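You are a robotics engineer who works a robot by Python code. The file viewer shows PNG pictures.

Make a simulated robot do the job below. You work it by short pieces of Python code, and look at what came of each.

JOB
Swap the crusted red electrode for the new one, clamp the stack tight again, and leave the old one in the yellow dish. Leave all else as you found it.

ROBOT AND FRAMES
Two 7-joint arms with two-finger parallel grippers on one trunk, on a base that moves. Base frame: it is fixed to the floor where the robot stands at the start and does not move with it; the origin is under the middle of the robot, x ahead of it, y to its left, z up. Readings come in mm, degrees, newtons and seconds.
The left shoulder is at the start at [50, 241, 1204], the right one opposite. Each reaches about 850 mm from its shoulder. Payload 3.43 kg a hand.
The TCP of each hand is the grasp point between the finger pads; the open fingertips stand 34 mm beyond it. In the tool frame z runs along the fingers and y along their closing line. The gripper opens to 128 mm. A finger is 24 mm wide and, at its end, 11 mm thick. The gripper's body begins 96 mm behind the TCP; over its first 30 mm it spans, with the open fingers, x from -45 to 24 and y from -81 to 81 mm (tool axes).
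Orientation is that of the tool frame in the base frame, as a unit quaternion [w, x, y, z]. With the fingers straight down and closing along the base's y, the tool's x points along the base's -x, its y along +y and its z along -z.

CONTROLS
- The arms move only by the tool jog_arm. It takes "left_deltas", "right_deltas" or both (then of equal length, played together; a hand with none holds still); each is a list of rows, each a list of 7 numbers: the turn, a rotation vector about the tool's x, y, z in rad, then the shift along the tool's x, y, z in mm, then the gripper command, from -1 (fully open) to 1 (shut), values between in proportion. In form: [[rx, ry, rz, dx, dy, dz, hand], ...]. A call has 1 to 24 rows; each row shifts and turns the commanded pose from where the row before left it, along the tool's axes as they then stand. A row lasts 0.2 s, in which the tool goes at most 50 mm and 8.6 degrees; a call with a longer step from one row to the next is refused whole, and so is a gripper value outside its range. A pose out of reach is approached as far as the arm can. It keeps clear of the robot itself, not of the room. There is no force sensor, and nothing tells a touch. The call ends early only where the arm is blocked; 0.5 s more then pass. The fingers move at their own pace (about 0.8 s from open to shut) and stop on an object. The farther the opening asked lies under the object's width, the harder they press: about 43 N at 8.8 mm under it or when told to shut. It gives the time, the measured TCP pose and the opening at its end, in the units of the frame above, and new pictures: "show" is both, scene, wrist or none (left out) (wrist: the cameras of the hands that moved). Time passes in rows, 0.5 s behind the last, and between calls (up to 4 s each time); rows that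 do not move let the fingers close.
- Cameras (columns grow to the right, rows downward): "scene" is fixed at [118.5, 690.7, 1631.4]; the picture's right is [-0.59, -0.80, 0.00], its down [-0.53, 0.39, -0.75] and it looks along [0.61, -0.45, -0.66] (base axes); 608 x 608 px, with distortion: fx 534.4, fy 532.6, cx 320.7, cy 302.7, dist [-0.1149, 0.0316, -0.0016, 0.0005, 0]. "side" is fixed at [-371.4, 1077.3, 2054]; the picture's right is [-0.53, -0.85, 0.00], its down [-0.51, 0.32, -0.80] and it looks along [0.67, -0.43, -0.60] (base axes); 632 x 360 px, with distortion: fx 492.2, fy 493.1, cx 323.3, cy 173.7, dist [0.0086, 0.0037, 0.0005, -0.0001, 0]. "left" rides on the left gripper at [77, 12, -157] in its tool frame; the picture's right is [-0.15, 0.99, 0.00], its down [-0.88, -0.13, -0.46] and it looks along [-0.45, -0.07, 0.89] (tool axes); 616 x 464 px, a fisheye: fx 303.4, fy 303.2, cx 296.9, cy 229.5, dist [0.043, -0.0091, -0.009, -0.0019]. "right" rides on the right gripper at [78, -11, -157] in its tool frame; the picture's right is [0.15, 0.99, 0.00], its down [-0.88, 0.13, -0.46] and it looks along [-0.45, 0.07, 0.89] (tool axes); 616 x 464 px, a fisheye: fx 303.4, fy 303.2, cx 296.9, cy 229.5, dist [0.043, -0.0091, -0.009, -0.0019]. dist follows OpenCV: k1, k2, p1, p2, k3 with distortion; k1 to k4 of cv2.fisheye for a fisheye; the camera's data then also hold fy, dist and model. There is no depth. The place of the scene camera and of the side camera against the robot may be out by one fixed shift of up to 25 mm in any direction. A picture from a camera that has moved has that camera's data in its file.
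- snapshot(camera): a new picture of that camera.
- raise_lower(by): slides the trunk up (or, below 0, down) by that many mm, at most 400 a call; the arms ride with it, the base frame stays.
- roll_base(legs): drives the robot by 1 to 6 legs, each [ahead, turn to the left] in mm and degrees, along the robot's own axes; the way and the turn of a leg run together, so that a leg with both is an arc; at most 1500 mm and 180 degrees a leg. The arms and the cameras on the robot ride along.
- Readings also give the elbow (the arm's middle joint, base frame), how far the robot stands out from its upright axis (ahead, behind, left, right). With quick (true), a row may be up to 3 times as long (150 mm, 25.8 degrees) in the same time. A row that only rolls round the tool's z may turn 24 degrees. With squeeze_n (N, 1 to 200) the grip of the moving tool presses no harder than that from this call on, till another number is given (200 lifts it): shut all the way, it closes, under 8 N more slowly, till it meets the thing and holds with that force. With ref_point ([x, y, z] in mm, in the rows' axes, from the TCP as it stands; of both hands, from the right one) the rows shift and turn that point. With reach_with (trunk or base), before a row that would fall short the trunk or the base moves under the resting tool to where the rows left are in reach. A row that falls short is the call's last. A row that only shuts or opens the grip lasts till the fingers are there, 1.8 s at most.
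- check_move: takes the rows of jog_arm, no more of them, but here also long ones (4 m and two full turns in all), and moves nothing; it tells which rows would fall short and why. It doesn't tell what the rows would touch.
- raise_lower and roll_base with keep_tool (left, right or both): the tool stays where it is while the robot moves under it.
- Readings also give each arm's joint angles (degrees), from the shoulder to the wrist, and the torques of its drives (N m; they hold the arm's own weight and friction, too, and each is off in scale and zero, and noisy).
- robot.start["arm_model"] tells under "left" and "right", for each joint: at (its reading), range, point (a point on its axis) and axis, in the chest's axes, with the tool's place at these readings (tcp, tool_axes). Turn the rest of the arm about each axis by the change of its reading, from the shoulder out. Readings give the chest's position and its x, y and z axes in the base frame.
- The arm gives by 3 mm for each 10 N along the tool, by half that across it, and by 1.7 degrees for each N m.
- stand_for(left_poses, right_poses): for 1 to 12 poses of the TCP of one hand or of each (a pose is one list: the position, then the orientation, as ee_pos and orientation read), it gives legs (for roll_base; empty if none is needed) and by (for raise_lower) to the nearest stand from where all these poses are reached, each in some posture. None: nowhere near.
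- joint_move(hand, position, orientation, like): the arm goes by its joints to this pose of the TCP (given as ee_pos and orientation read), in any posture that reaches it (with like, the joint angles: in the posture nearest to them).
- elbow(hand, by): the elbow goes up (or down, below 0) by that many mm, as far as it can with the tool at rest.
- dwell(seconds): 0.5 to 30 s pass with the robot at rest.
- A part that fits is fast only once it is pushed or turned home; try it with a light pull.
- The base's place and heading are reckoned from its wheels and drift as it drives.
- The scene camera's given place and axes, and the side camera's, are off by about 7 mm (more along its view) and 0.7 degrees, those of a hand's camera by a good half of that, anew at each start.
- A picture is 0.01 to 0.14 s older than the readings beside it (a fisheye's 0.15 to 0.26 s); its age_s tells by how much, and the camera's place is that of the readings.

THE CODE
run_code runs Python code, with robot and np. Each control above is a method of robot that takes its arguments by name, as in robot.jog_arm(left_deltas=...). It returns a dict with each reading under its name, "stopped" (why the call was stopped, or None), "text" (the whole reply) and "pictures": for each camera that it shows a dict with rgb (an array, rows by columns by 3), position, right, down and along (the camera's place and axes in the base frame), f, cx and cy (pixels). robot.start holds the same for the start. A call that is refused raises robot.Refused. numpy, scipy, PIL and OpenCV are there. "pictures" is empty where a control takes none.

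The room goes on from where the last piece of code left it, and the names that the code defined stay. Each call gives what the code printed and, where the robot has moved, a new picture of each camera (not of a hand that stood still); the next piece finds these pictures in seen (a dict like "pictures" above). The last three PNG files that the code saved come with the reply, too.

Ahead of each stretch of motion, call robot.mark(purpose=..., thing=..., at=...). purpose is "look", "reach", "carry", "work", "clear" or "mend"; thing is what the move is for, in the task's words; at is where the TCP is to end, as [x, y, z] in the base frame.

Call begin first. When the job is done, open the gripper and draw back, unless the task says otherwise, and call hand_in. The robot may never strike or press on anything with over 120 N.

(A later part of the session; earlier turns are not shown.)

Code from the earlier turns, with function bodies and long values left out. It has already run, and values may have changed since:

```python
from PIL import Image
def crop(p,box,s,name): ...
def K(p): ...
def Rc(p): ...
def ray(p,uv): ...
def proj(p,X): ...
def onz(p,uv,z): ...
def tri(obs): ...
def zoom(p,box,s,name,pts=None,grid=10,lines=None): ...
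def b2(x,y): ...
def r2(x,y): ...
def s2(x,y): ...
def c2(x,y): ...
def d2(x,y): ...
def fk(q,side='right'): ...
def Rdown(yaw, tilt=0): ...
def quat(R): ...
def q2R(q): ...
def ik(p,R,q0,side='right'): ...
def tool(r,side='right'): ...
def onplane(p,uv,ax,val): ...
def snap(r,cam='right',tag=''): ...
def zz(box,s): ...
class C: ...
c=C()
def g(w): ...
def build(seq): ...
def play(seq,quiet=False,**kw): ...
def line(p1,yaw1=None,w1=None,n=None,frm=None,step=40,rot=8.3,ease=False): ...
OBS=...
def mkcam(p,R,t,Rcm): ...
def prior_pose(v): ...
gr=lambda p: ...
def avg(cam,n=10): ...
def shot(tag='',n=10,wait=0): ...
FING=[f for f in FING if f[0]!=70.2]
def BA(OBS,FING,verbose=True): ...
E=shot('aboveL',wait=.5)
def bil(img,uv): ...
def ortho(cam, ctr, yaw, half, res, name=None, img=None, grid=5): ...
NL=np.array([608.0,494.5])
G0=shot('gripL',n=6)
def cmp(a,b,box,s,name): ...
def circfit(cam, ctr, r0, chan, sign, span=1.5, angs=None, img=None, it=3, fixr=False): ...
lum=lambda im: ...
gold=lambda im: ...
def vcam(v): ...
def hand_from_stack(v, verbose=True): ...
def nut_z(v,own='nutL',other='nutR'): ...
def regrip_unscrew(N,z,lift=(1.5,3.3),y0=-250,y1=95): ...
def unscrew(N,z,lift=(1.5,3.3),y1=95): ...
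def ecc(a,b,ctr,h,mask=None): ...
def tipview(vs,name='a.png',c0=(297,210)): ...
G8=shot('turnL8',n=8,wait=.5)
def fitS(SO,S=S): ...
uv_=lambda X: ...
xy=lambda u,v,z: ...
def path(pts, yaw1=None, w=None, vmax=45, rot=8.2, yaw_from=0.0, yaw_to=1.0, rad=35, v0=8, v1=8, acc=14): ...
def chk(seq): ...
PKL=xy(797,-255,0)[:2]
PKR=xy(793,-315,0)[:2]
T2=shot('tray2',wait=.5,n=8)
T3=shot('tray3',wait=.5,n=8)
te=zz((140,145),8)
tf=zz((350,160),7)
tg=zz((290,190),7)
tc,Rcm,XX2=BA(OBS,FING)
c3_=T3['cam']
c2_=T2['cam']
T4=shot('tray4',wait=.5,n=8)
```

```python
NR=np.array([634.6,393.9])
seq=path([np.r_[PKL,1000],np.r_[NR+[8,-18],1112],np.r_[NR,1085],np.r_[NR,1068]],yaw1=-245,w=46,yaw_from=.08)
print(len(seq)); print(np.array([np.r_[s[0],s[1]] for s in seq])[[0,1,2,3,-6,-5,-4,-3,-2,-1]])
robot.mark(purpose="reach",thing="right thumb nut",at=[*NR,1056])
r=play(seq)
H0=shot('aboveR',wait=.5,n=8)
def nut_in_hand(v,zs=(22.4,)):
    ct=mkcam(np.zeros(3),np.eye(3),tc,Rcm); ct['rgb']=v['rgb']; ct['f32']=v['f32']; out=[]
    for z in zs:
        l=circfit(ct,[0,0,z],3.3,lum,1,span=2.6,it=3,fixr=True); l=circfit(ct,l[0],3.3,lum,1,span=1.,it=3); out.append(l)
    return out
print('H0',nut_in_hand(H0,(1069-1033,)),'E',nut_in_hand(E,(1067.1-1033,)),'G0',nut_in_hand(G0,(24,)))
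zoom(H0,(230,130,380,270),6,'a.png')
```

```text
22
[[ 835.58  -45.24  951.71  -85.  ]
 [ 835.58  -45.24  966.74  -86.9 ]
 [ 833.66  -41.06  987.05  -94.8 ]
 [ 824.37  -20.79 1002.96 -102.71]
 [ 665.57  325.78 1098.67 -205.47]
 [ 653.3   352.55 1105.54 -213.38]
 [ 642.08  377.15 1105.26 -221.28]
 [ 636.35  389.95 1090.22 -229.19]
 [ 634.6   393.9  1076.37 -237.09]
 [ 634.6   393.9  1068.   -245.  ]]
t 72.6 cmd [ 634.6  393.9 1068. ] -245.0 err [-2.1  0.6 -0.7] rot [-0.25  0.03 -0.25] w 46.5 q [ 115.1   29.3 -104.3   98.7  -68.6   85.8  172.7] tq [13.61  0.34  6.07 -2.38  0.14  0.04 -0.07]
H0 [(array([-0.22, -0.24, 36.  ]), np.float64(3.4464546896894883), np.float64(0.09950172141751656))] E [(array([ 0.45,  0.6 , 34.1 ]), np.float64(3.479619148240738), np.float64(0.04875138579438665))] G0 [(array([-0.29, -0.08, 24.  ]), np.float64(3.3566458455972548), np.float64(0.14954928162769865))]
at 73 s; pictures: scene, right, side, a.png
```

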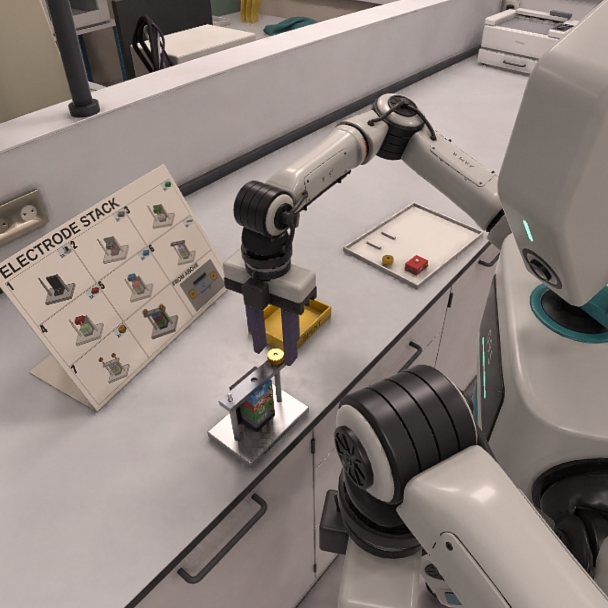

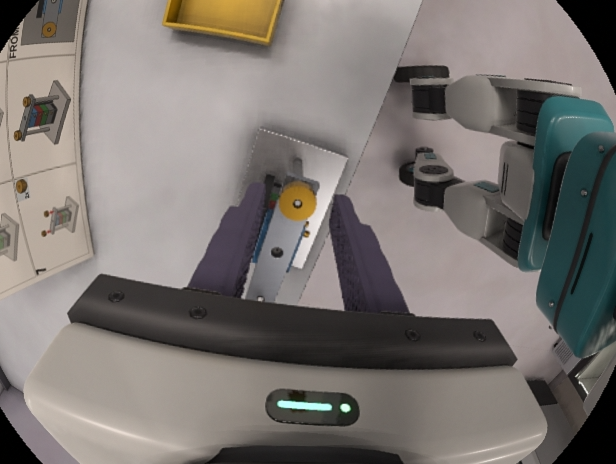

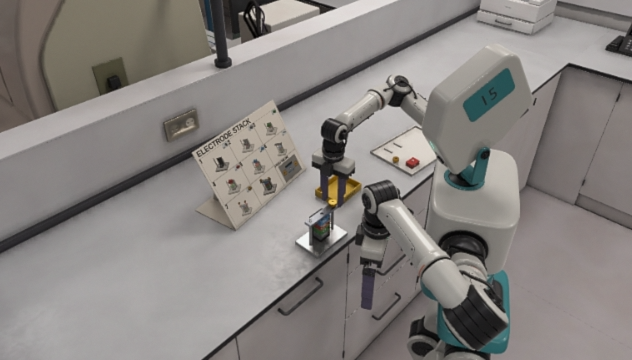

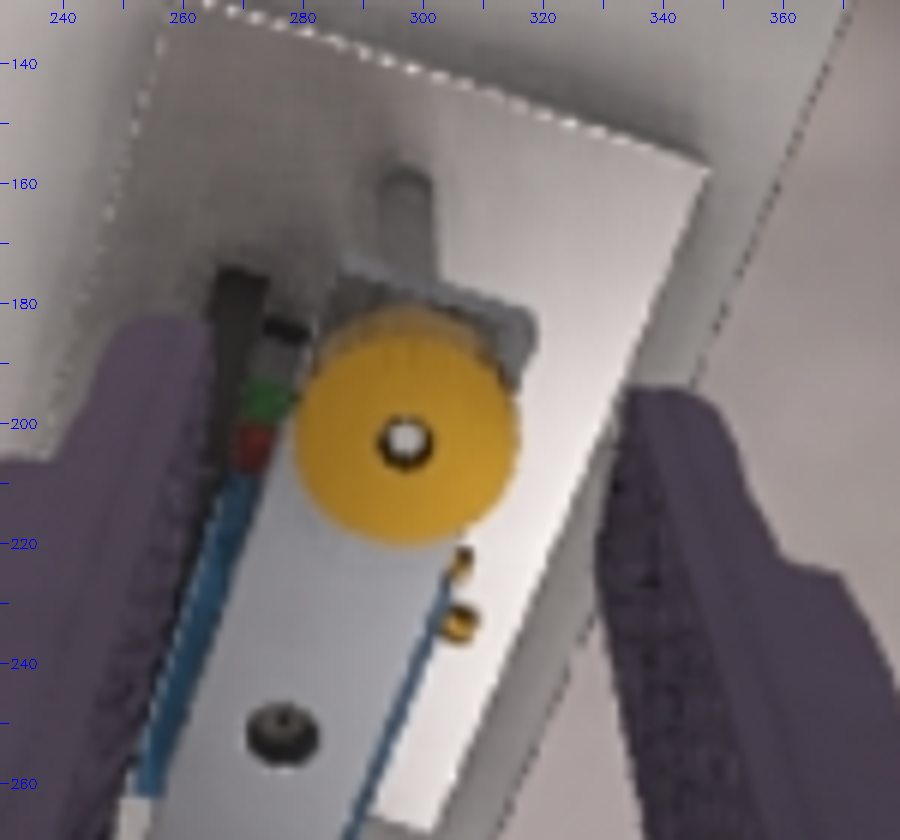

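```python
robot.mark(purpose="reach",thing="right thumb nut",at=[*NR,1056])
r=play([(np.r_[NR,1060],-242,40),(np.r_[NR,1056],-241,40),(np.r_[NR,1056],-241,0)])
robot.mark(purpose="work",thing="right thumb nut",at=[*NR,1057])
r=unscrew(NR,1056,lift=(.4,1.),y1=100)
H1=shot('R1',n=6); print(nut_in_hand(H1,(24,)))
zoom(H1,(230,130,380,270),6,'a.png')
```

```text
t 74.6 cmd [ 634.6  393.9 1056. ] -241 err [-0.8 -0.2  0.7] rot [-0.26  0.02 -0.34] w 24.7 q [ 113.8   29.7 -104.4   99.4  -69.9   85.1  169.1] tq [13.72 -0.01  5.61 -1.8   0.07  0.08 -0.06]
t 78.2 cmd [ 634.6  393.9 1057. ] 100 err [-2.4 -0.1  1.3] rot [-0.18  0.15 -0.18] w 24.7 q [  96.4   30.8  -81.9   99.5  -82.4  100.2 -168.5] tq [13.98  1.11  5.79 -1.17 -0.37  0.77 -0.12]
[(array([-0.6 ,  0.03, 24.  ]), np.float64(3.2486213285208163), np.float64(0.10254706745434172))]
at 78 s; pictures: scene, right, side, a.png
```

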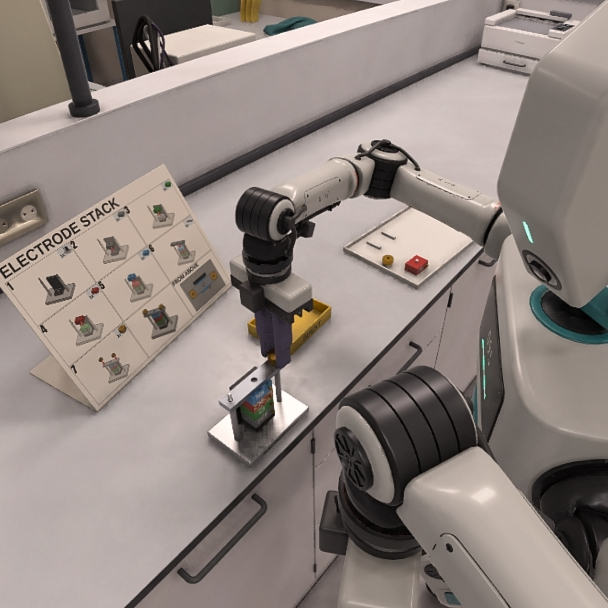

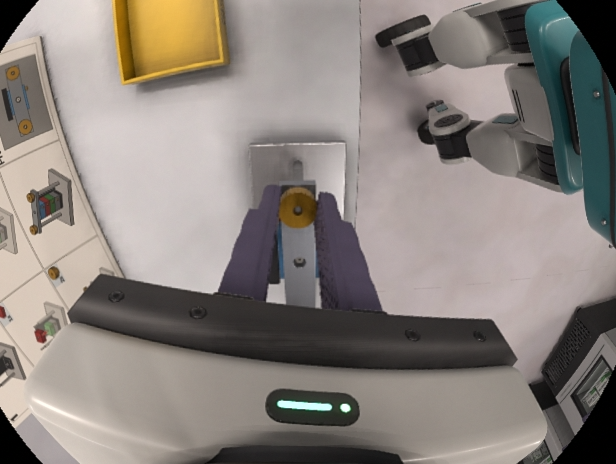

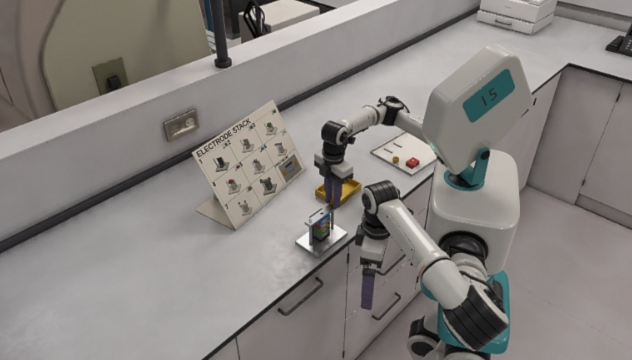

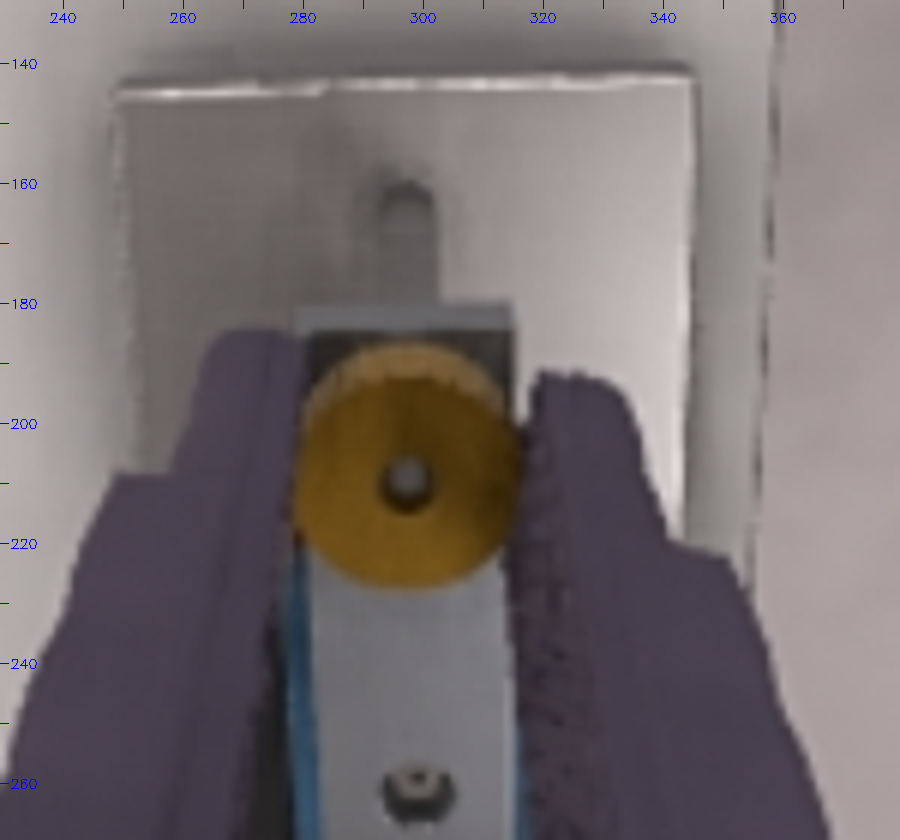

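```python
def regrip_unscrew(N,z,lift,y0,y1):
    P_=np.r_[N,z]; seq=[]
    if abs(c.p[2]-z)>.2: seq+=[(P_,c.yaw,0)]
    else: P_=c.p.copy()
    seq+=[(P_,c.yaw,40)]
    seq+=line(None,y0,frm=seq[-1],rot=23.7)
    seq+=[(P_,y0,0)]
    play(seq)
    return unscrew(N,z,lift,y1)
robot.mark(purpose="work",thing="right thumb nut",at=[*NR,1062])
r=regrip_unscrew(NR,1057,(.4,1.),-242,100)
r=regrip_unscrew(NR,1058,(.4,1.),-242,100)
H2=shot('R3',n=6)
r=regrip_unscrew(NR,1059,(1.2,3.3),-242,100)
H3=shot('R4',n=6); tipview([H1,H2,H3]); print(vcam(H3)['pp'])
```

```text
t 82.7 cmd [ 634.6  393.9 1057. ] -242 err [-2.5  0.1  1. ] rot [-0.16 -0.04 -0.26] w 24.0 q [ 114.2   29.8 -104.4   99.5  -69.7   85.   170.2] tq [13.69 -0.03  5.82 -2.3   0.41  0.17 -0.12]
t 86.3 cmd [ 634.6  393.9 1058. ] 100 err [-0.8 -1.4  0.6] rot [-0.09  0.07  0.14] w 23.7 q [  95.8   30.7  -81.2   99.6  -83.   100.6 -168.3] tq [15.18  0.76  6.68 -0.76 -0.28  0.27 -0.09]
t 91.0 cmd [ 634.6  393.9 1058. ] -242 err [-0.6 -1.9  0.9] rot [-0.12 -0.2  -0.42] w 24.7 q [ 114.6   29.8 -104.8   99.6  -69.5   84.8  170.2] tq [13.89 -0.89  5.66 -2.11  0.21 -0.05 -0.05]
t 94.6 cmd [ 634.6  393.9 1059. ] 100 err [-0.8 -1.   0.2] rot [-0.09  0.07  0.14] w 24.6 q [  96.6   30.7  -81.7   99.4  -82.3  100.6 -168.5] tq [14.85  0.75  6.42 -1.06 -0.36  0.61 -0.14]
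t 99.8 cmd [ 634.6  393.9 1059. ] -242 err [-0.7 -0.8  0.2] rot [ 0.2  -0.12 -0.1 ] w 23.7 q [ 113.7   30.1 -103.7   99.6  -70.1   85.4  170.1] tq [13.86 -0.6   6.   -3.3  -0.45 -0.29 -0.04]
t 103.5 cmd [ 634.6  393.9 1062.3] 100 err [ 0.  -1.3 -2.4] rot [-0.41  0.05 -0.18] w 23.9 q [  97.3   30.4  -82.1   98.9  -81.7  100.8 -168.4] tq [18.32  0.7   8.33 -1.49 -0.66 -0.37 -0.05]
[ 634.7   393.34 1059.67]
at 103 s; pictures: scene, side, a.png
```

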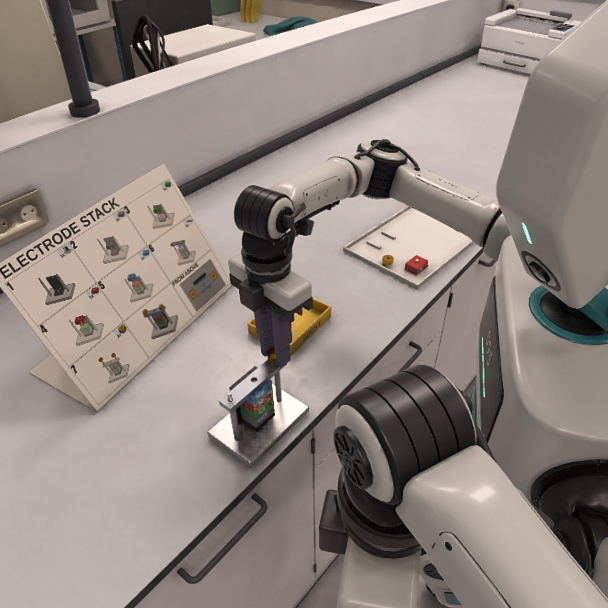

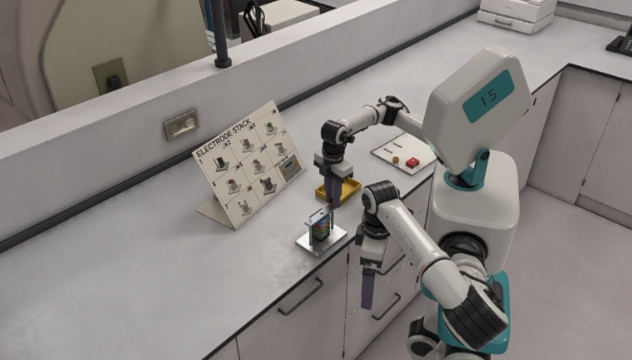

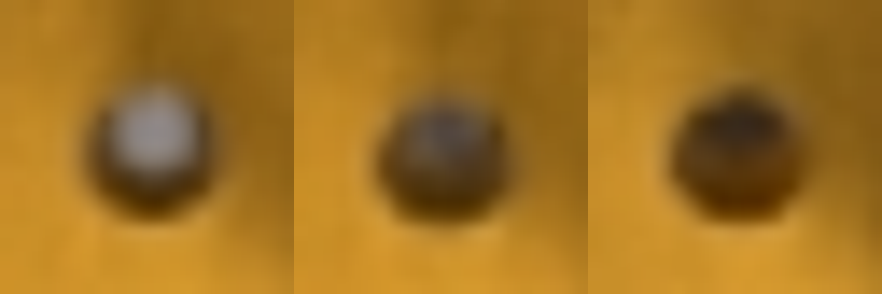

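```python
robot.mark(purpose="work",thing="right thumb nut",at=[*NR,1063])
r=regrip_unscrew(NR,1059.9,(1.2,3.3),-242,100)
H4=shot('R5',n=8,wait=.5); tipview([H2,H3,H4]); print(vcam(H4)['pp'],c.r['right_joint torques'],nut_in_hand(H4,(24,)),nut_in_hand(G8,(24,)),nut_in_hand(T2,(24,)))
```

```text
t 108.2 cmd [ 634.6  393.9 1059.9] -242 err [ 0.1 -1.3 -0.1] rot [ 0.    0.   -0.26] w 24.9 q [ 114.1   29.8 -104.    99.3  -69.7   85.5  170. ] tq [13.94  0.61  5.64 -2.9  -0.35 -0.03 -0.09]
t 111.8 cmd [ 634.6  393.9 1063.2] 100 err [ 0.5  0.3 -0.4] rot [ 0.01 -0.16 -0.18] w 24.7 q [  96.    30.5  -80.6   99.3  -82.9  101.4 -168.3] tq [14.06 -0.32  5.97 -1.25 -0.08  0.17 -0.09]
[ 635.08  393.84 1063.01] [14.98, -0.43, 5.64, -0.53, 0.02, -0.01, 0.01] [(array([-0.7 , -0.03, 24.  ]), np.float64(3.3309218813065278), np.float64(0.08247542402241961))] [(array([ 0.31,  0.01, 24.  ]), np.float64(3.3015808550647554), np.float64(0.0560885856273905))] [(array([ 0.15,  0.01, 24.  ]), np.float64(3.1765673736566264), np.float64(0.09547646154013711))]
at 112 s; pictures: scene, side, a.png
```

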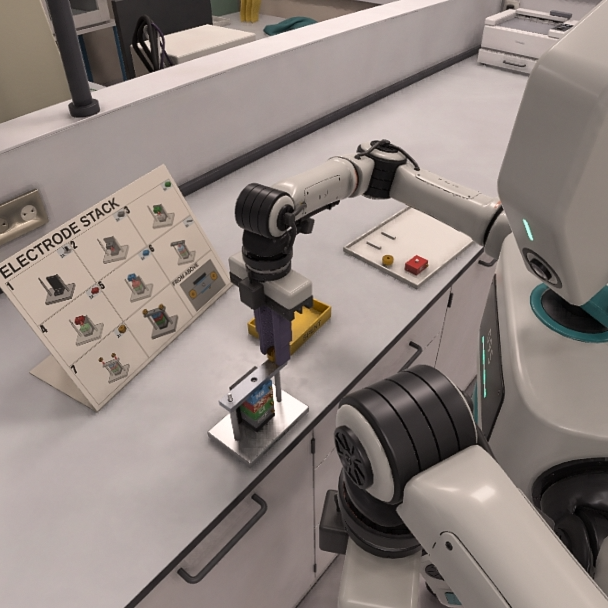

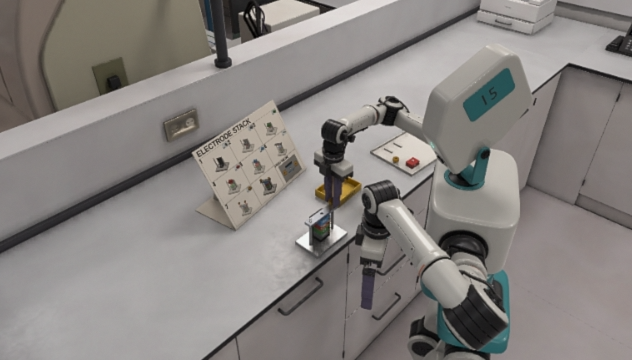

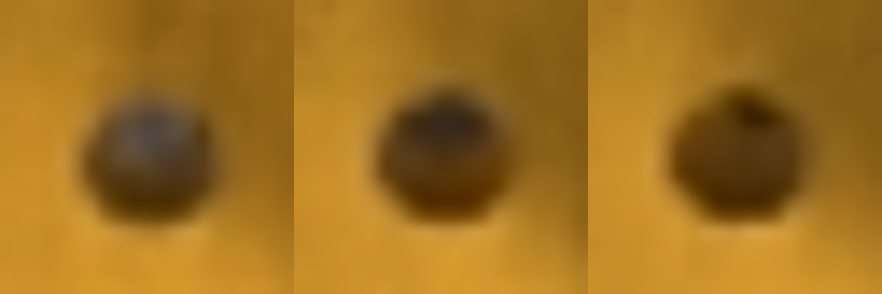

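```python
seq=path([np.r_[NR,1108],np.r_[PKR+[-10,22],1010],np.r_[PKR,965],np.r_[PKR,943]],yaw1=-75.4,yaw_from=.1,v1=3,acc=12)
print(len(seq)); print(np.array([np.r_[s[0],s[1]] for s in seq])[[0,1,2,3,-6,-5,-4,-3,-2,-1]])
robot.mark(purpose="carry",thing="right thumb nut",at=[*PKR,943])
r=play(seq)
T5=shot('tray5',wait=.5,n=8); print(c.r['right_joint torques'],vcam(T5)['pp'])
Image.fromarray(T5['rgb']).resize((1232,928),Image.BICUBIC).save('a.png')
```

```text
24
[[ 634.6   393.9  1071.92  100.  ]
 [ 634.6   393.9  1086.55  100.  ]
 [ 639.84  381.56 1099.14   95.13]
 [ 650.14  357.31 1099.29   87.01]
 [ 831.68  -69.99 1010.33  -34.8 ]
 [ 840.46  -90.19  993.36  -42.92]
 [ 844.74  -99.61  973.64  -51.04]
 [ 846.78 -104.11  958.07  -59.16]
 [ 846.87 -104.31  947.59  -67.28]
 [ 846.87 -104.31  943.    -75.4 ]]
t 117.6 cmd [ 846.87 -104.31  943.  ] -75.4 err [ 0.93 -1.19 -0.2 ] rot [ 0.34 -0.12  0.03] w 24.7 q [ 89.9 106.3 -94.1  94.1 -90.1  85.6 -75. ] tq [ 3.79  0.2   6.55 -0.22  0.25  0.08 -0.08]
[3.2, -0.48, 6.08, -0.11, 0.12, 0.01, -0.11] [ 846.71 -105.24  943.2 ]
at 118 s; pictures: scene, right, side, a.png
```

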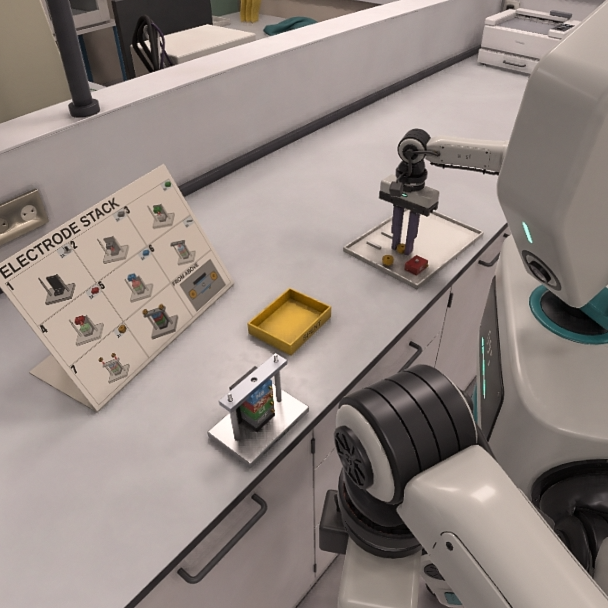

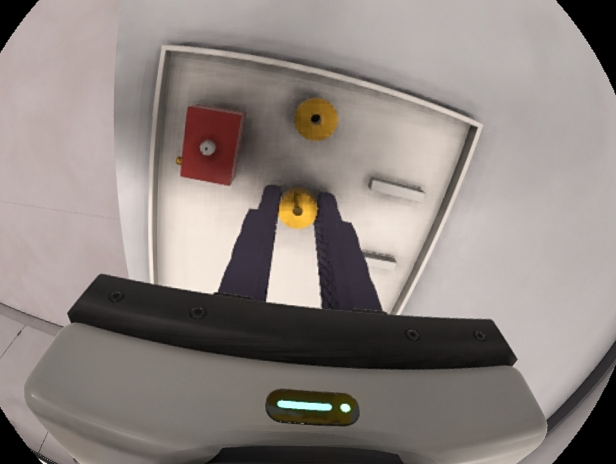

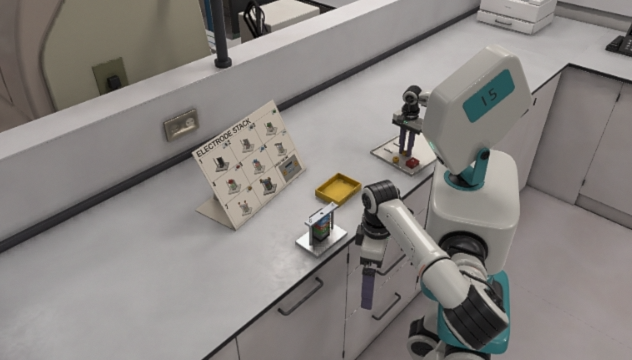

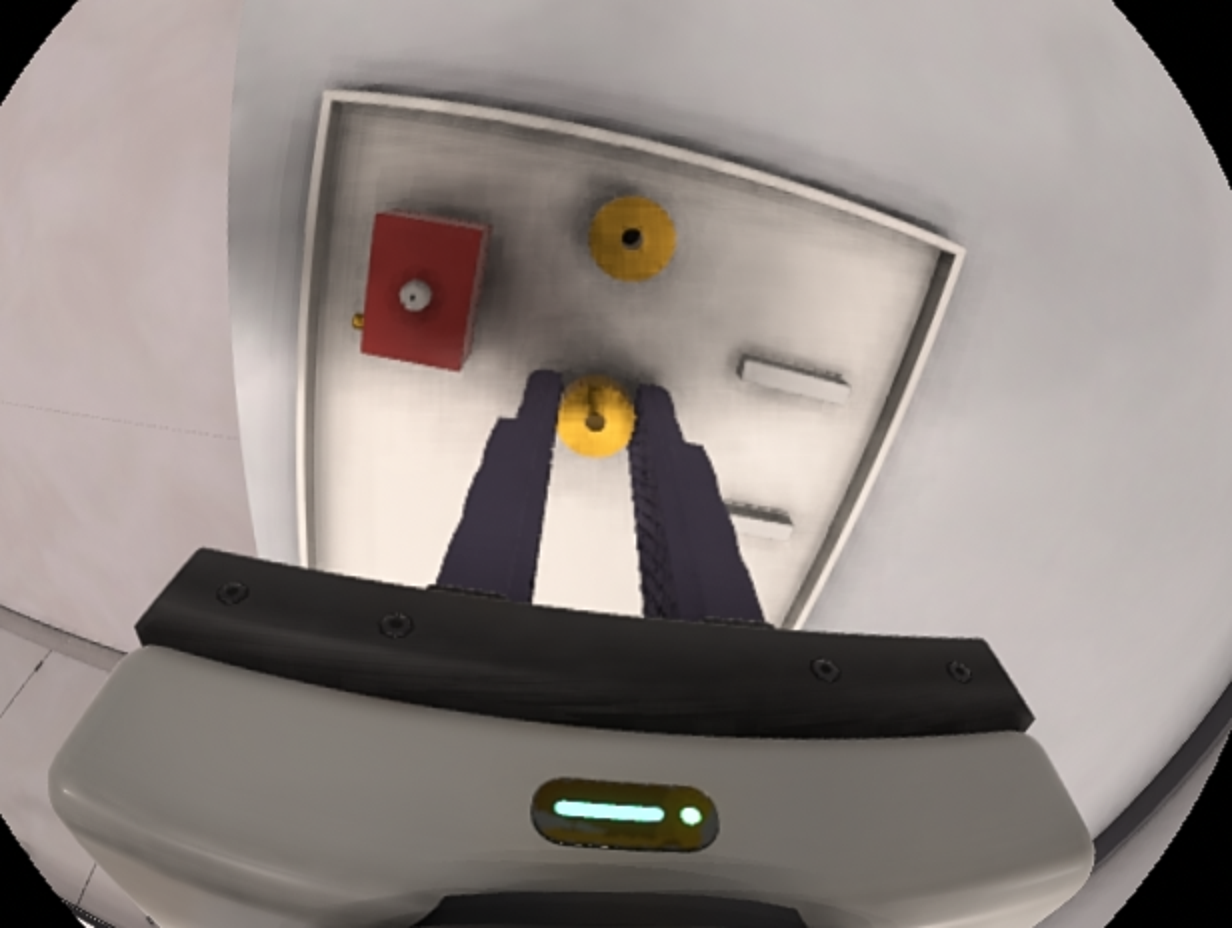

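```python
robot.mark(purpose="clear",thing="right thumb nut",at=[*PKR,943])
r=play([(np.r_[PKR,943],-75.4,42)])
T6=shot('tray6',n=6); print(ecc(T5,T6,(297,210),8))
SY=14.65; U=np.array([np.cos(np.radians(SY)),np.sin(np.radians(SY)),0]); V=np.array([-U[1],U[0],0])
CT=(NL+NR)/2
seq=path([np.r_[PKR,1000],np.r_[CT+[8,-18],1108],np.r_[CT,1078],np.r_[CT,1058]],yaw1=SY-90,w=42)
print(len(seq)); print(np.array([np.r_[s[0],s[1]] for s in seq])[[0,1,2,3,-7,-6,-5,-4,-3,-2,-1]])
robot.mark(purpose="reach",thing="clamp bar",at=[*CT,1043])
r=play(seq)
B0=shot('aboveBar',wait=.5,n=8)
zoom(B0,(230,70,380,310),5,'a.png')
zoom(T5,(150,35,345,205),6,'b.png'); zoom(T5,(350,110,490,290),6,'c.png')
```

```text
t 118.8 cmd [ 846.87 -104.31  943.  ] -75.4 err [0.13 0.31 0.5 ] rot [-0.18  0.14  0.03] w 41.6 q [ 89.7 105.8 -94.   93.9 -90.3  86.  -74.9] tq [ 3.67  0.44  6.31  0.02  0.11  0.01 -0.03]
(array([ 0.52, -0.48]), 0.9642083227001336)
18
[[ 846.87 -104.31  957.39  -75.4 ]
 [ 845.81 -101.71  984.14  -75.39]
 [ 833.27  -71.14 1004.75  -75.39]
 [ 817.34  -32.31 1014.66  -75.39]
 [ 688.6   281.62 1078.57  -75.37]
 [ 672.5   320.86 1086.55  -75.36]
 [ 656.41  360.1  1094.54  -75.36]
 [ 640.31  399.36 1102.43  -75.36]
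 [ 626.04  433.52 1095.66  -75.36]
 [ 621.38  444.01 1071.81  -75.35]
 [ 621.3   444.2  1058.    -75.35]]
t 122.8 cmd [ 621.3  444.2 1058. ] -75.4 err [-1.4 -0.4 -0.8] rot [-0.16 -0.02 -0.02] w 41.6 q [ 98.   21.4 -84.8  89.4 -82.5  98.2   6. ] tq [14.86  0.39  5.85 -0.5   0.03 -0.13 -0.02]
at 123 s; pictures: scene, right, side, a.png, b.png, c.png
```

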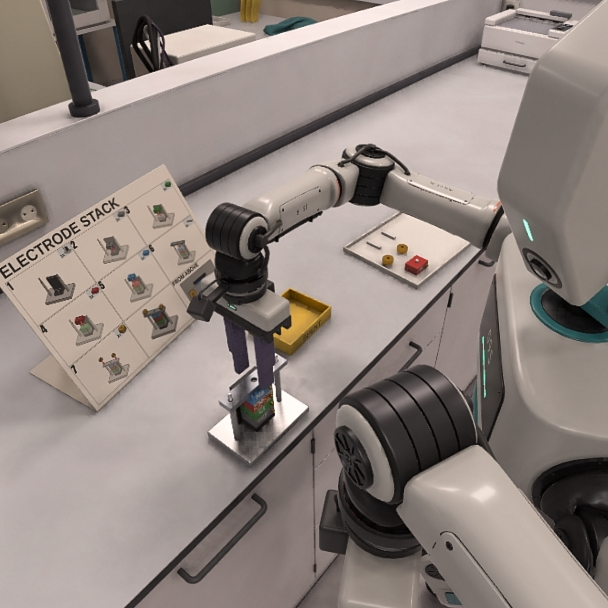

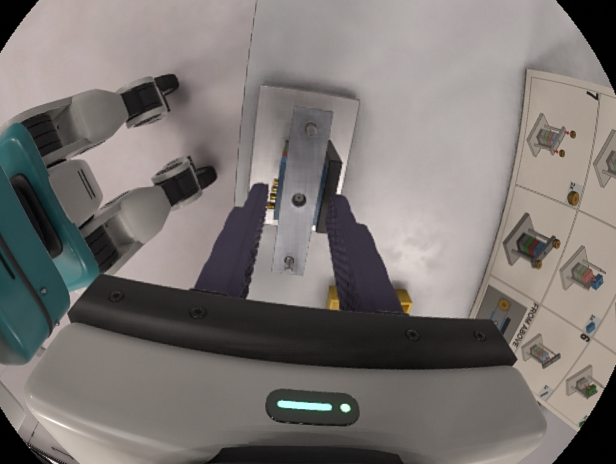

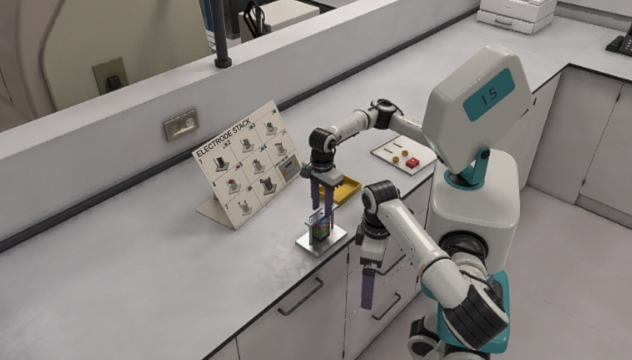

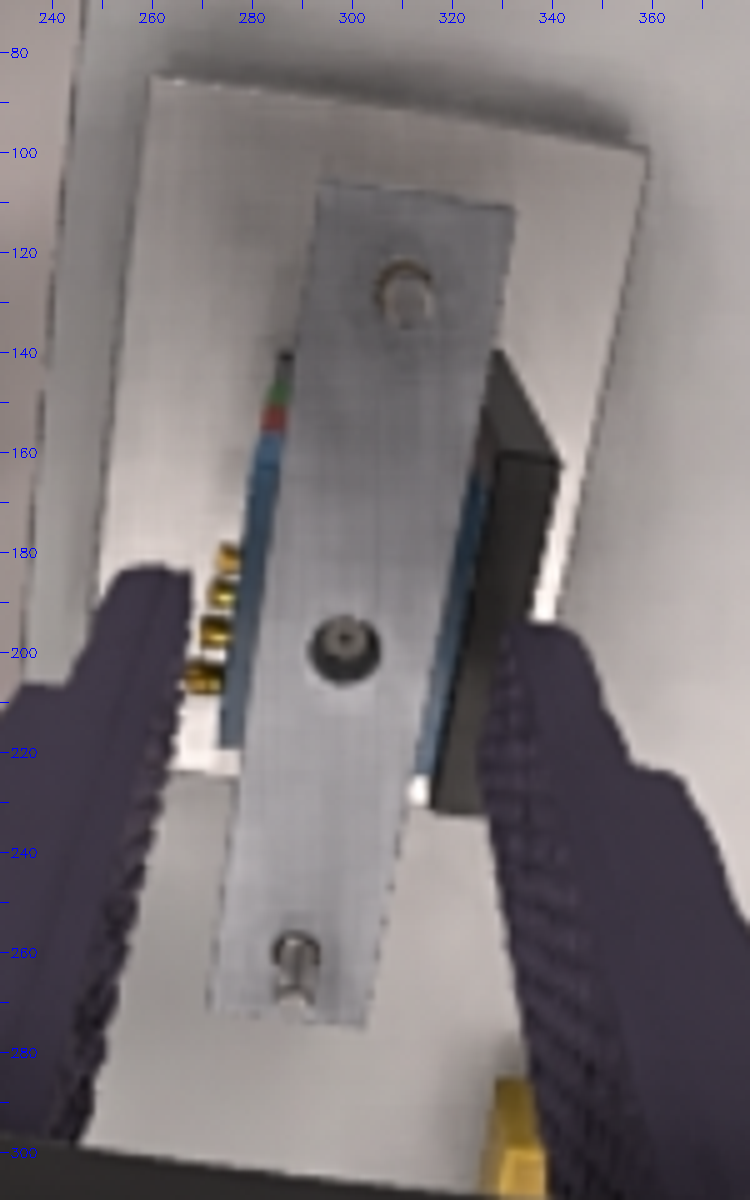

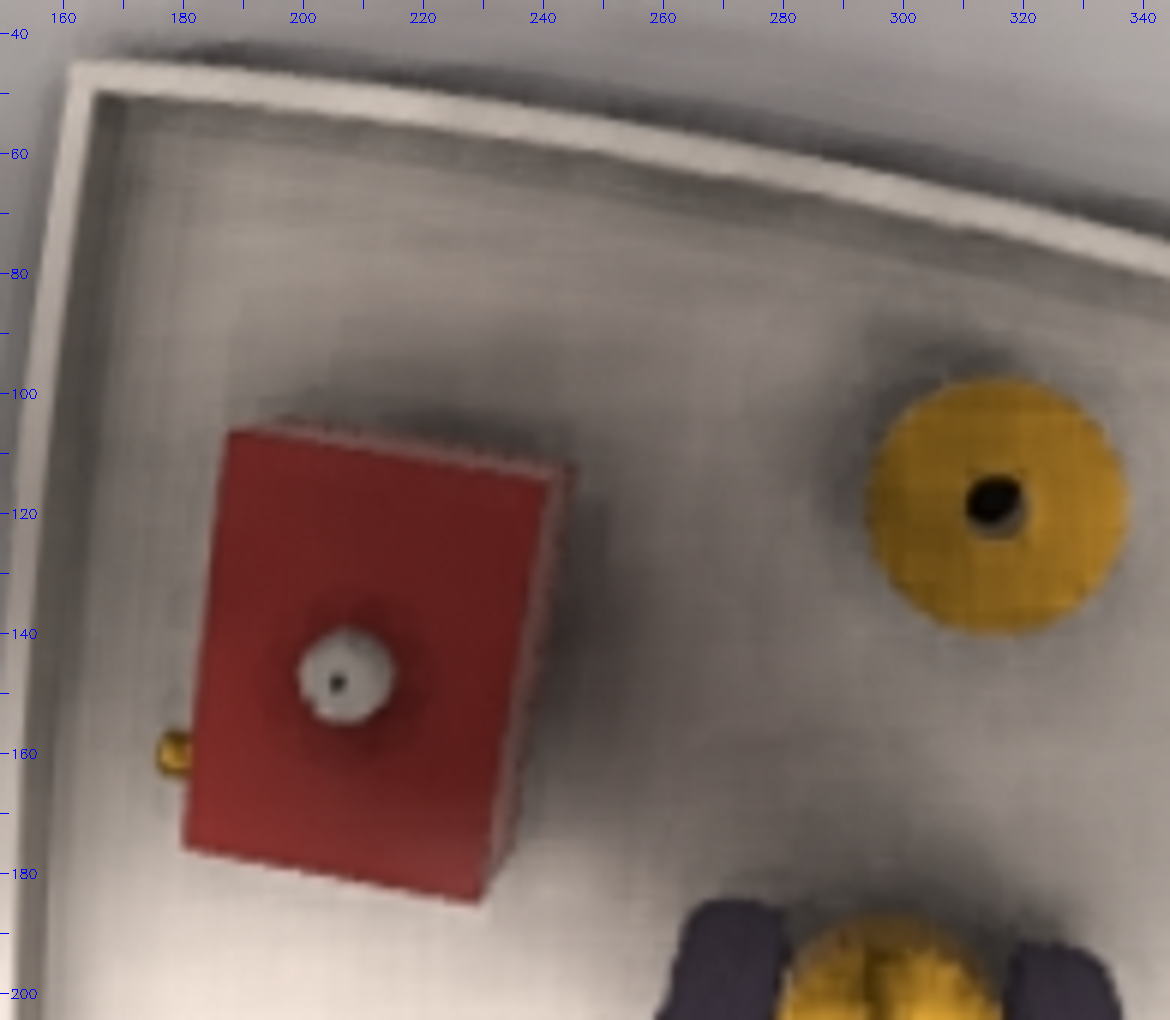

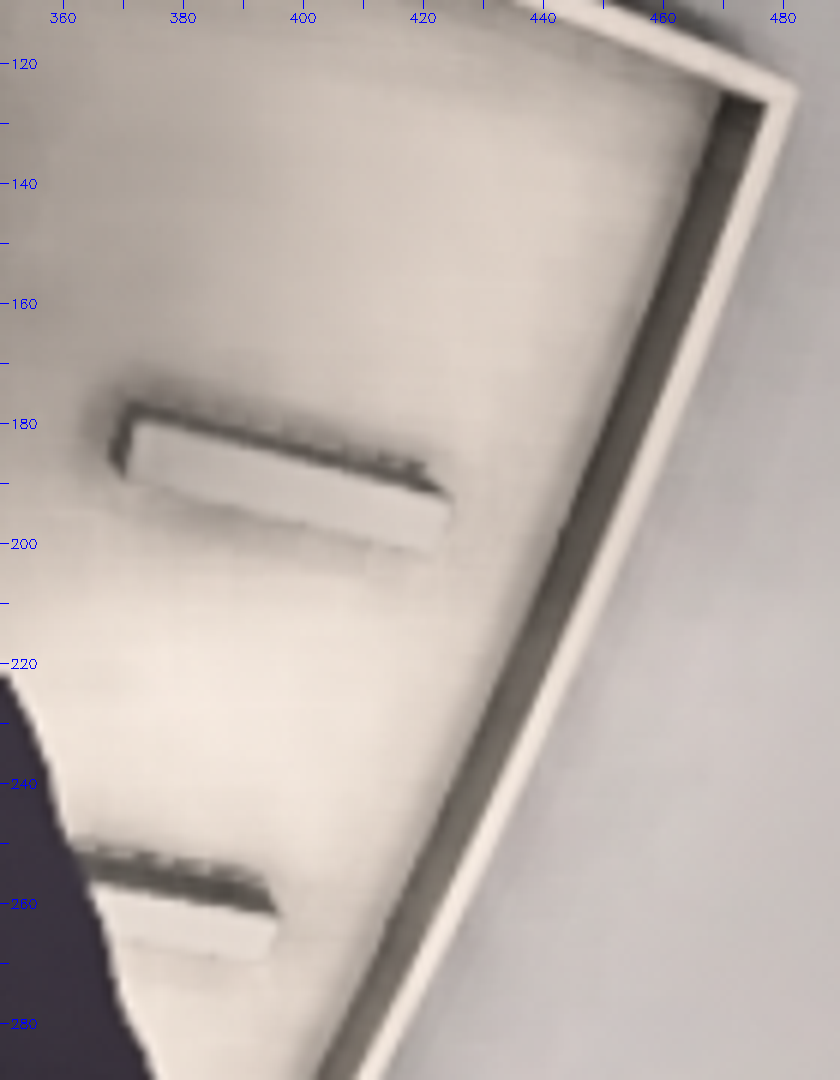

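```python
th=zz((150,35),6); ti=zz((350,110),6); bb=zz((230,70),5)
for k,uv in {'rFL':th(227,430),'rBL':th(551,481),'rFR':th(181,850),'rBR':th(484,907),'rBLb':th(577,465),'rnip':th(337,683),'trFL':th(72,60),'trBLi':ti(769,104),'rest1':ti(452,498)}.items(): OBS[k].append((T5,uv))
OBS['rest2']=[(T3,tf(310,1020)),(T5,ti(282,917))]
for k,uv in {'hole':bb(346,651),'plFL':bb(150,76),'plBL':bb(650,149),'wallL':bb(562,457)}.items(): OBS[k].append((B0,uv))
tc,Rcm,XX2=BA(OBS,FING)
def tcam(v):
    ct=mkcam(np.zeros(3),np.eye(3),tc,Rcm); ct['rgb']=v['rgb']; ct['f32']=v['f32']; return ct
zb=B0['pp'][2]-XX2['hole'][2]
for n,uv in [('c',bb(319,180)),('c',bb(517,207)),('c',bb(207,1012)),('c',bb(366,1026)),('hole',bb(346,651)),('holeL',bb(404,290)),('holeR',bb(296,952))]: print(n,onplane(tcam(B0),uv,2,zb))
ortho(B0['cam'],[*XX2['hole']],SY,(35,70),.125,'a.png',grid=10);
```

```text
cost 129.97616361039098 123 t [  80.15  -11.06 -162.19] [0.66 0.35 1.36] rot [0.16 0.3  0.22] [0.12 0.07 0.07] fg [ 0.17 -0.15  0.21  0.92]
 view stand [ 492.04  444.06 1118.99] -cmd [0. 0. 0.] d [-0.28 -0.32  0.46 -0.03  0.01 -0.1 ]
 view way1 [ 585.76  477.54 1108.98] -cmd [-0.74 -0.06  0.28] d [-0.3  -0.71 -0.32 -0.03 -0.01  0.88]
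 view way2 [ 608.29  493.03 1101.4 ] -cmd [0.79 0.43 0.7 ] d [-0.06  0.35  0.3   0.02  0.03 -0.04]
 view way3 [ 608.73  493.17 1088.45] -cmd [-0.27 -0.43 -0.25] d [-0.26  0.04  0.1  -0.03  0.03 -0.21]
 view aboveL [ 608.44  494.97 1067.09] -cmd [0.37 0.22 1.09] d [ 0.09 -0.02 -0.34  0.02  0.01  0.04]
 view way3b [ 608.98  493.52 1088.54] -cmd [-0.02 -0.08 -0.16] d [ 0.07  0.45  0.11 -0.   -0.04  0.01]
 view aboveBar [ 620.8   442.88 1057.93] -cmd [-0.5  -1.32 -0.07] d [ 0.67 -0.14 -0.06  0.02 -0.06 -0.13]
 view tray1 [ 799.45   36.07 1036.36] -cmd [-1.72  0.12 -1.58] d [ 0.16  0.31  0.07 -0.06  0.01  0.02]
 view tray2 [833.14 -46.6  982.35] -cmd [-2.43 -1.35  2.35] d [ 0.22  0.17  0.08  0.02 -0.03 -0.04]
 view tray3 [833.29 -46.15 944.29] -cmd [-2.29 -0.9   0.29] d [-0.27 -0.35 -0.74 -0.01  0.04  0.08]
 view tray5 [ 846.66 -105.01  943.55] -cmd [-0.21 -0.71  0.55] d [-0.05  0.22  0.34  0.02 -0.03 -0.03]
nutL [ 608.    494.45 1033.09] [0.28 0.27 1.48] [(0.0, -0.0), (-0.5, -0.2), (0.4, 0.3), (-0.4, -0.0), (-0.1, 0.1), (-0.1, -0.0)]
nutR [ 634.31  393.67 1032.79] [0.32 0.44 1.54] [(0.1, 0.1), (-0.0, 0.0), (-0.1, -0.1), (0.1, -0.1), (-0.1, 0.1)]
hole [ 621.21  443.98 1017.02] [0.28 0.29 1.49] [(0.0, 0.1), (-0.1, 0.0), (-0.0, 0.4), (0.1, -0.2), (-0.1, 0.0), (-0.1, -0.4)]
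plFL [554.93 503.25 914.86] [0.36 0.35 1.78] [(0.2, -0.3), (-0.3, 0.5), (0.1, 0.2), (0.1, 0.2), (0.2, -0.5)]
wallR [ 655.03  422.28 1005.01] [0.34 0.37 1.6 ] [(0.1, -0.1), (0.8, -0.5), (0.4, 0.2), (0.5, 0.3)]
wallL [ 639.91  479.74 1006.45] [0.3  0.28 1.51] [(-0.4, 0.3), (0.1, -0.4), (0.2, -0.7), (0.0, 0.1), (0.3, 0.1), (-0.0, 0.6)]
plBL [649.68 528.07 916.66] [0.38 0.37 1.92] [(0.4, -0.2), (-0.1, -0.0), (-0.0, 0.0), (0.1, -0.0), (0.1, 0.4)]
wallBL [639.86 480.37 918.79] [0.43 0.56 2.83] [(0.1, -0.1), (0.1, 0.1)]
plFR [592.51 360.72 915.81] [0.42 0.49 1.83] [(-0.1, -0.0), (-0.0, 0.1)]
plBR [686.83 385.27 917.3 ] [0.52 0.75 2.92] [(-0.1, 0.1), (-0.1, -0.1)]
blueFR [ 611.24  417.64 1005.72] [0.32 0.38 1.61] [(-0.9, -0.4), (-1.5, 0.4), (0.1, 0.2)]
rFL [757.99 -65.87 924.19] [0.47 0.69 2.03] [(0.0, -0.1), (0.2, -0.1), (-0.1, 0.1), (-0.0, 0.1)]
rBL [791.11 -59.72 923.75] [0.4  0.68 2.09] [(0.5, 0.3), (-0.1, -0.3), (0.1, 0.0), (-0.3, 0.2)]
rBR [ 799.64 -104.56  924.01] [0.43 1.1  2.37] [(0.0, 0.0), (0.3, -0.1), (-0.2, 0.1)]
rFR [ 765.92 -110.78  923.72] [0.48 1.02 2.12] [(-0.3, -0.1), (0.2, 0.1), (-0.0, 0.1), (0.1, -0.2)]
rFLb [758.15 -65.85 904.5 ] [0.49 0.82 2.31] [(-0.2, -0.1), (0.3, 0.2), (-0.2, -0.1)]
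rBLb [790.96 -59.6  905.6 ] [0.4  0.68 2.21] [(-0.0, 0.0), (-0.3, 0.1), (0.1, -0.1), (0.1, -0.1)]
rnip [778.42 -85.26 929.16] [0.43 0.84 2.07] [(-0.1, -0.1), (-0.1, 0.1), (-0.0, -0.0), (0.1, -0.1)]
trFL [724.19 -34.99 913.65] [0.58 0.53 2.02] [(0.0, -0.0), (-0.3, -0.3), (0.3, 0.3), (0.1, -0.1)]
dFR [766.82 175.59 929.08] [0.52 0.5  1.57] [(-0.1, -0.4), (-0.2, 0.1), (0.2, 0.2)]
dFL [723.88 307.09 930.14] [0.47 0.47 1.54] [(0.2, 0.1), (0.2, -0.1), (-0.1, -0.2)]
dBL [827.36 341.25 928.92] [0.6  0.53 1.58] [(0.3, 0.4), (0.2, 0.1), (-0.2, 0.0)]
dBR [871.06 209.62 929.15] [0.68 0.55 1.59] [(-0.4, -0.1), (-0.1, -0.3), (-0.0, -0.2)]
dFRb [767.14 175.   901.02] [0.57 0.55 1.72] [(0.0, -0.2), (0.1, 0.1)]
trBLi [937.18   0.95 912.64] [1.44 0.49 2.48] [(0.0, 0.3), (-0.0, -0.1), (-0.1, -0.1)]
rest1 [926.29 -59.04 911.84] [1.34 0.83 2.52] [(-0.1, 0.0), (-0.3, -0.2), (0.3, 0.2)]
rest2 [ 937.63 -118.3   911.31] [1.61 1.52 2.77] [(0.1, 0.0), (-0.1, -0.0)]
c [ 65.78 -12.65  40.91]
c [66.39 13.39 40.91]
c [-65.18 -12.21  40.91]
c [-63.91  13.93  40.91]
hole [ 0.68  0.76 40.91]
holeL [52.98  0.58 40.91]
holeR [-51.27   0.62  40.91]
at 123 s; pictures: a.png
```

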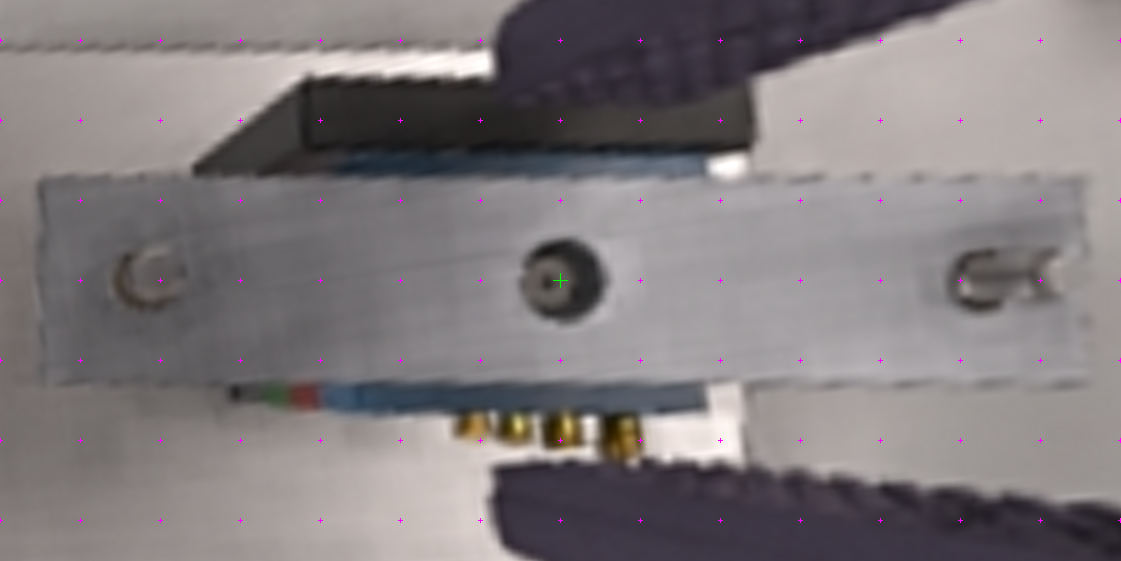

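```python
GB=CT+.6*V[:2]+.6*U[:2]; YB=SY-90-.1; ZB=1043.3
robot.mark(purpose="reach",thing="clamp bar",at=[*GB,ZB])
r=play([(np.r_[GB,1049],YB,38),(np.r_[GB,ZB],YB,38),(np.r_[GB,ZB],YB,0)])
B1=shot('gripBar',wait=.5,n=8); print(c.r['right_joint torques'])
robot.mark(purpose="carry",thing="clamp bar",at=[912,-95,947])
r=play([(np.r_[GB,ZB+dz],YB,0) for dz in (3,8,15,24,34)])
B2=shot('liftBar',wait=.5,n=8); print(c.r['right_joint torques'])
cmp(B1,B2,(250,80,350,295),4,'a.png')
S11=avg('scene',6); zoom(S11,(195,330,325,475),7,'c.png')
```

```text
t 124.7 cmd [ 621.73  444.93 1043.3 ] -75.4 err [-1.03  0.17 -0.2 ] rot [-0.09  0.07 -0.01] w 25.5 q [ 96.6  21.5 -85.6  89.9 -83.7  96.9   6.1] tq [15.56  0.02  5.8  -0.09  0.09 -0.05 -0.01]
[15.01, -0.1, 5.99, -0.44, 0.16, -0.04, -0.03]
t 126.7 cmd [ 621.73  444.93 1077.3 ] -75.4 err [-0.03  0.27  0.4 ] rot [-0.02  0.16  0.08] w 25.5 q [ 99.8  20.8 -83.6  87.8 -81.  100.2   5.3] tq [16.19 -0.01  6.18 -1.24  0.17  0.08 -0.05]
[15.28, 0.43, 6.27, -0.94, 0.1, -0.02, -0.06]
at 127 s; pictures: scene, right, side, a.png, c.png
```

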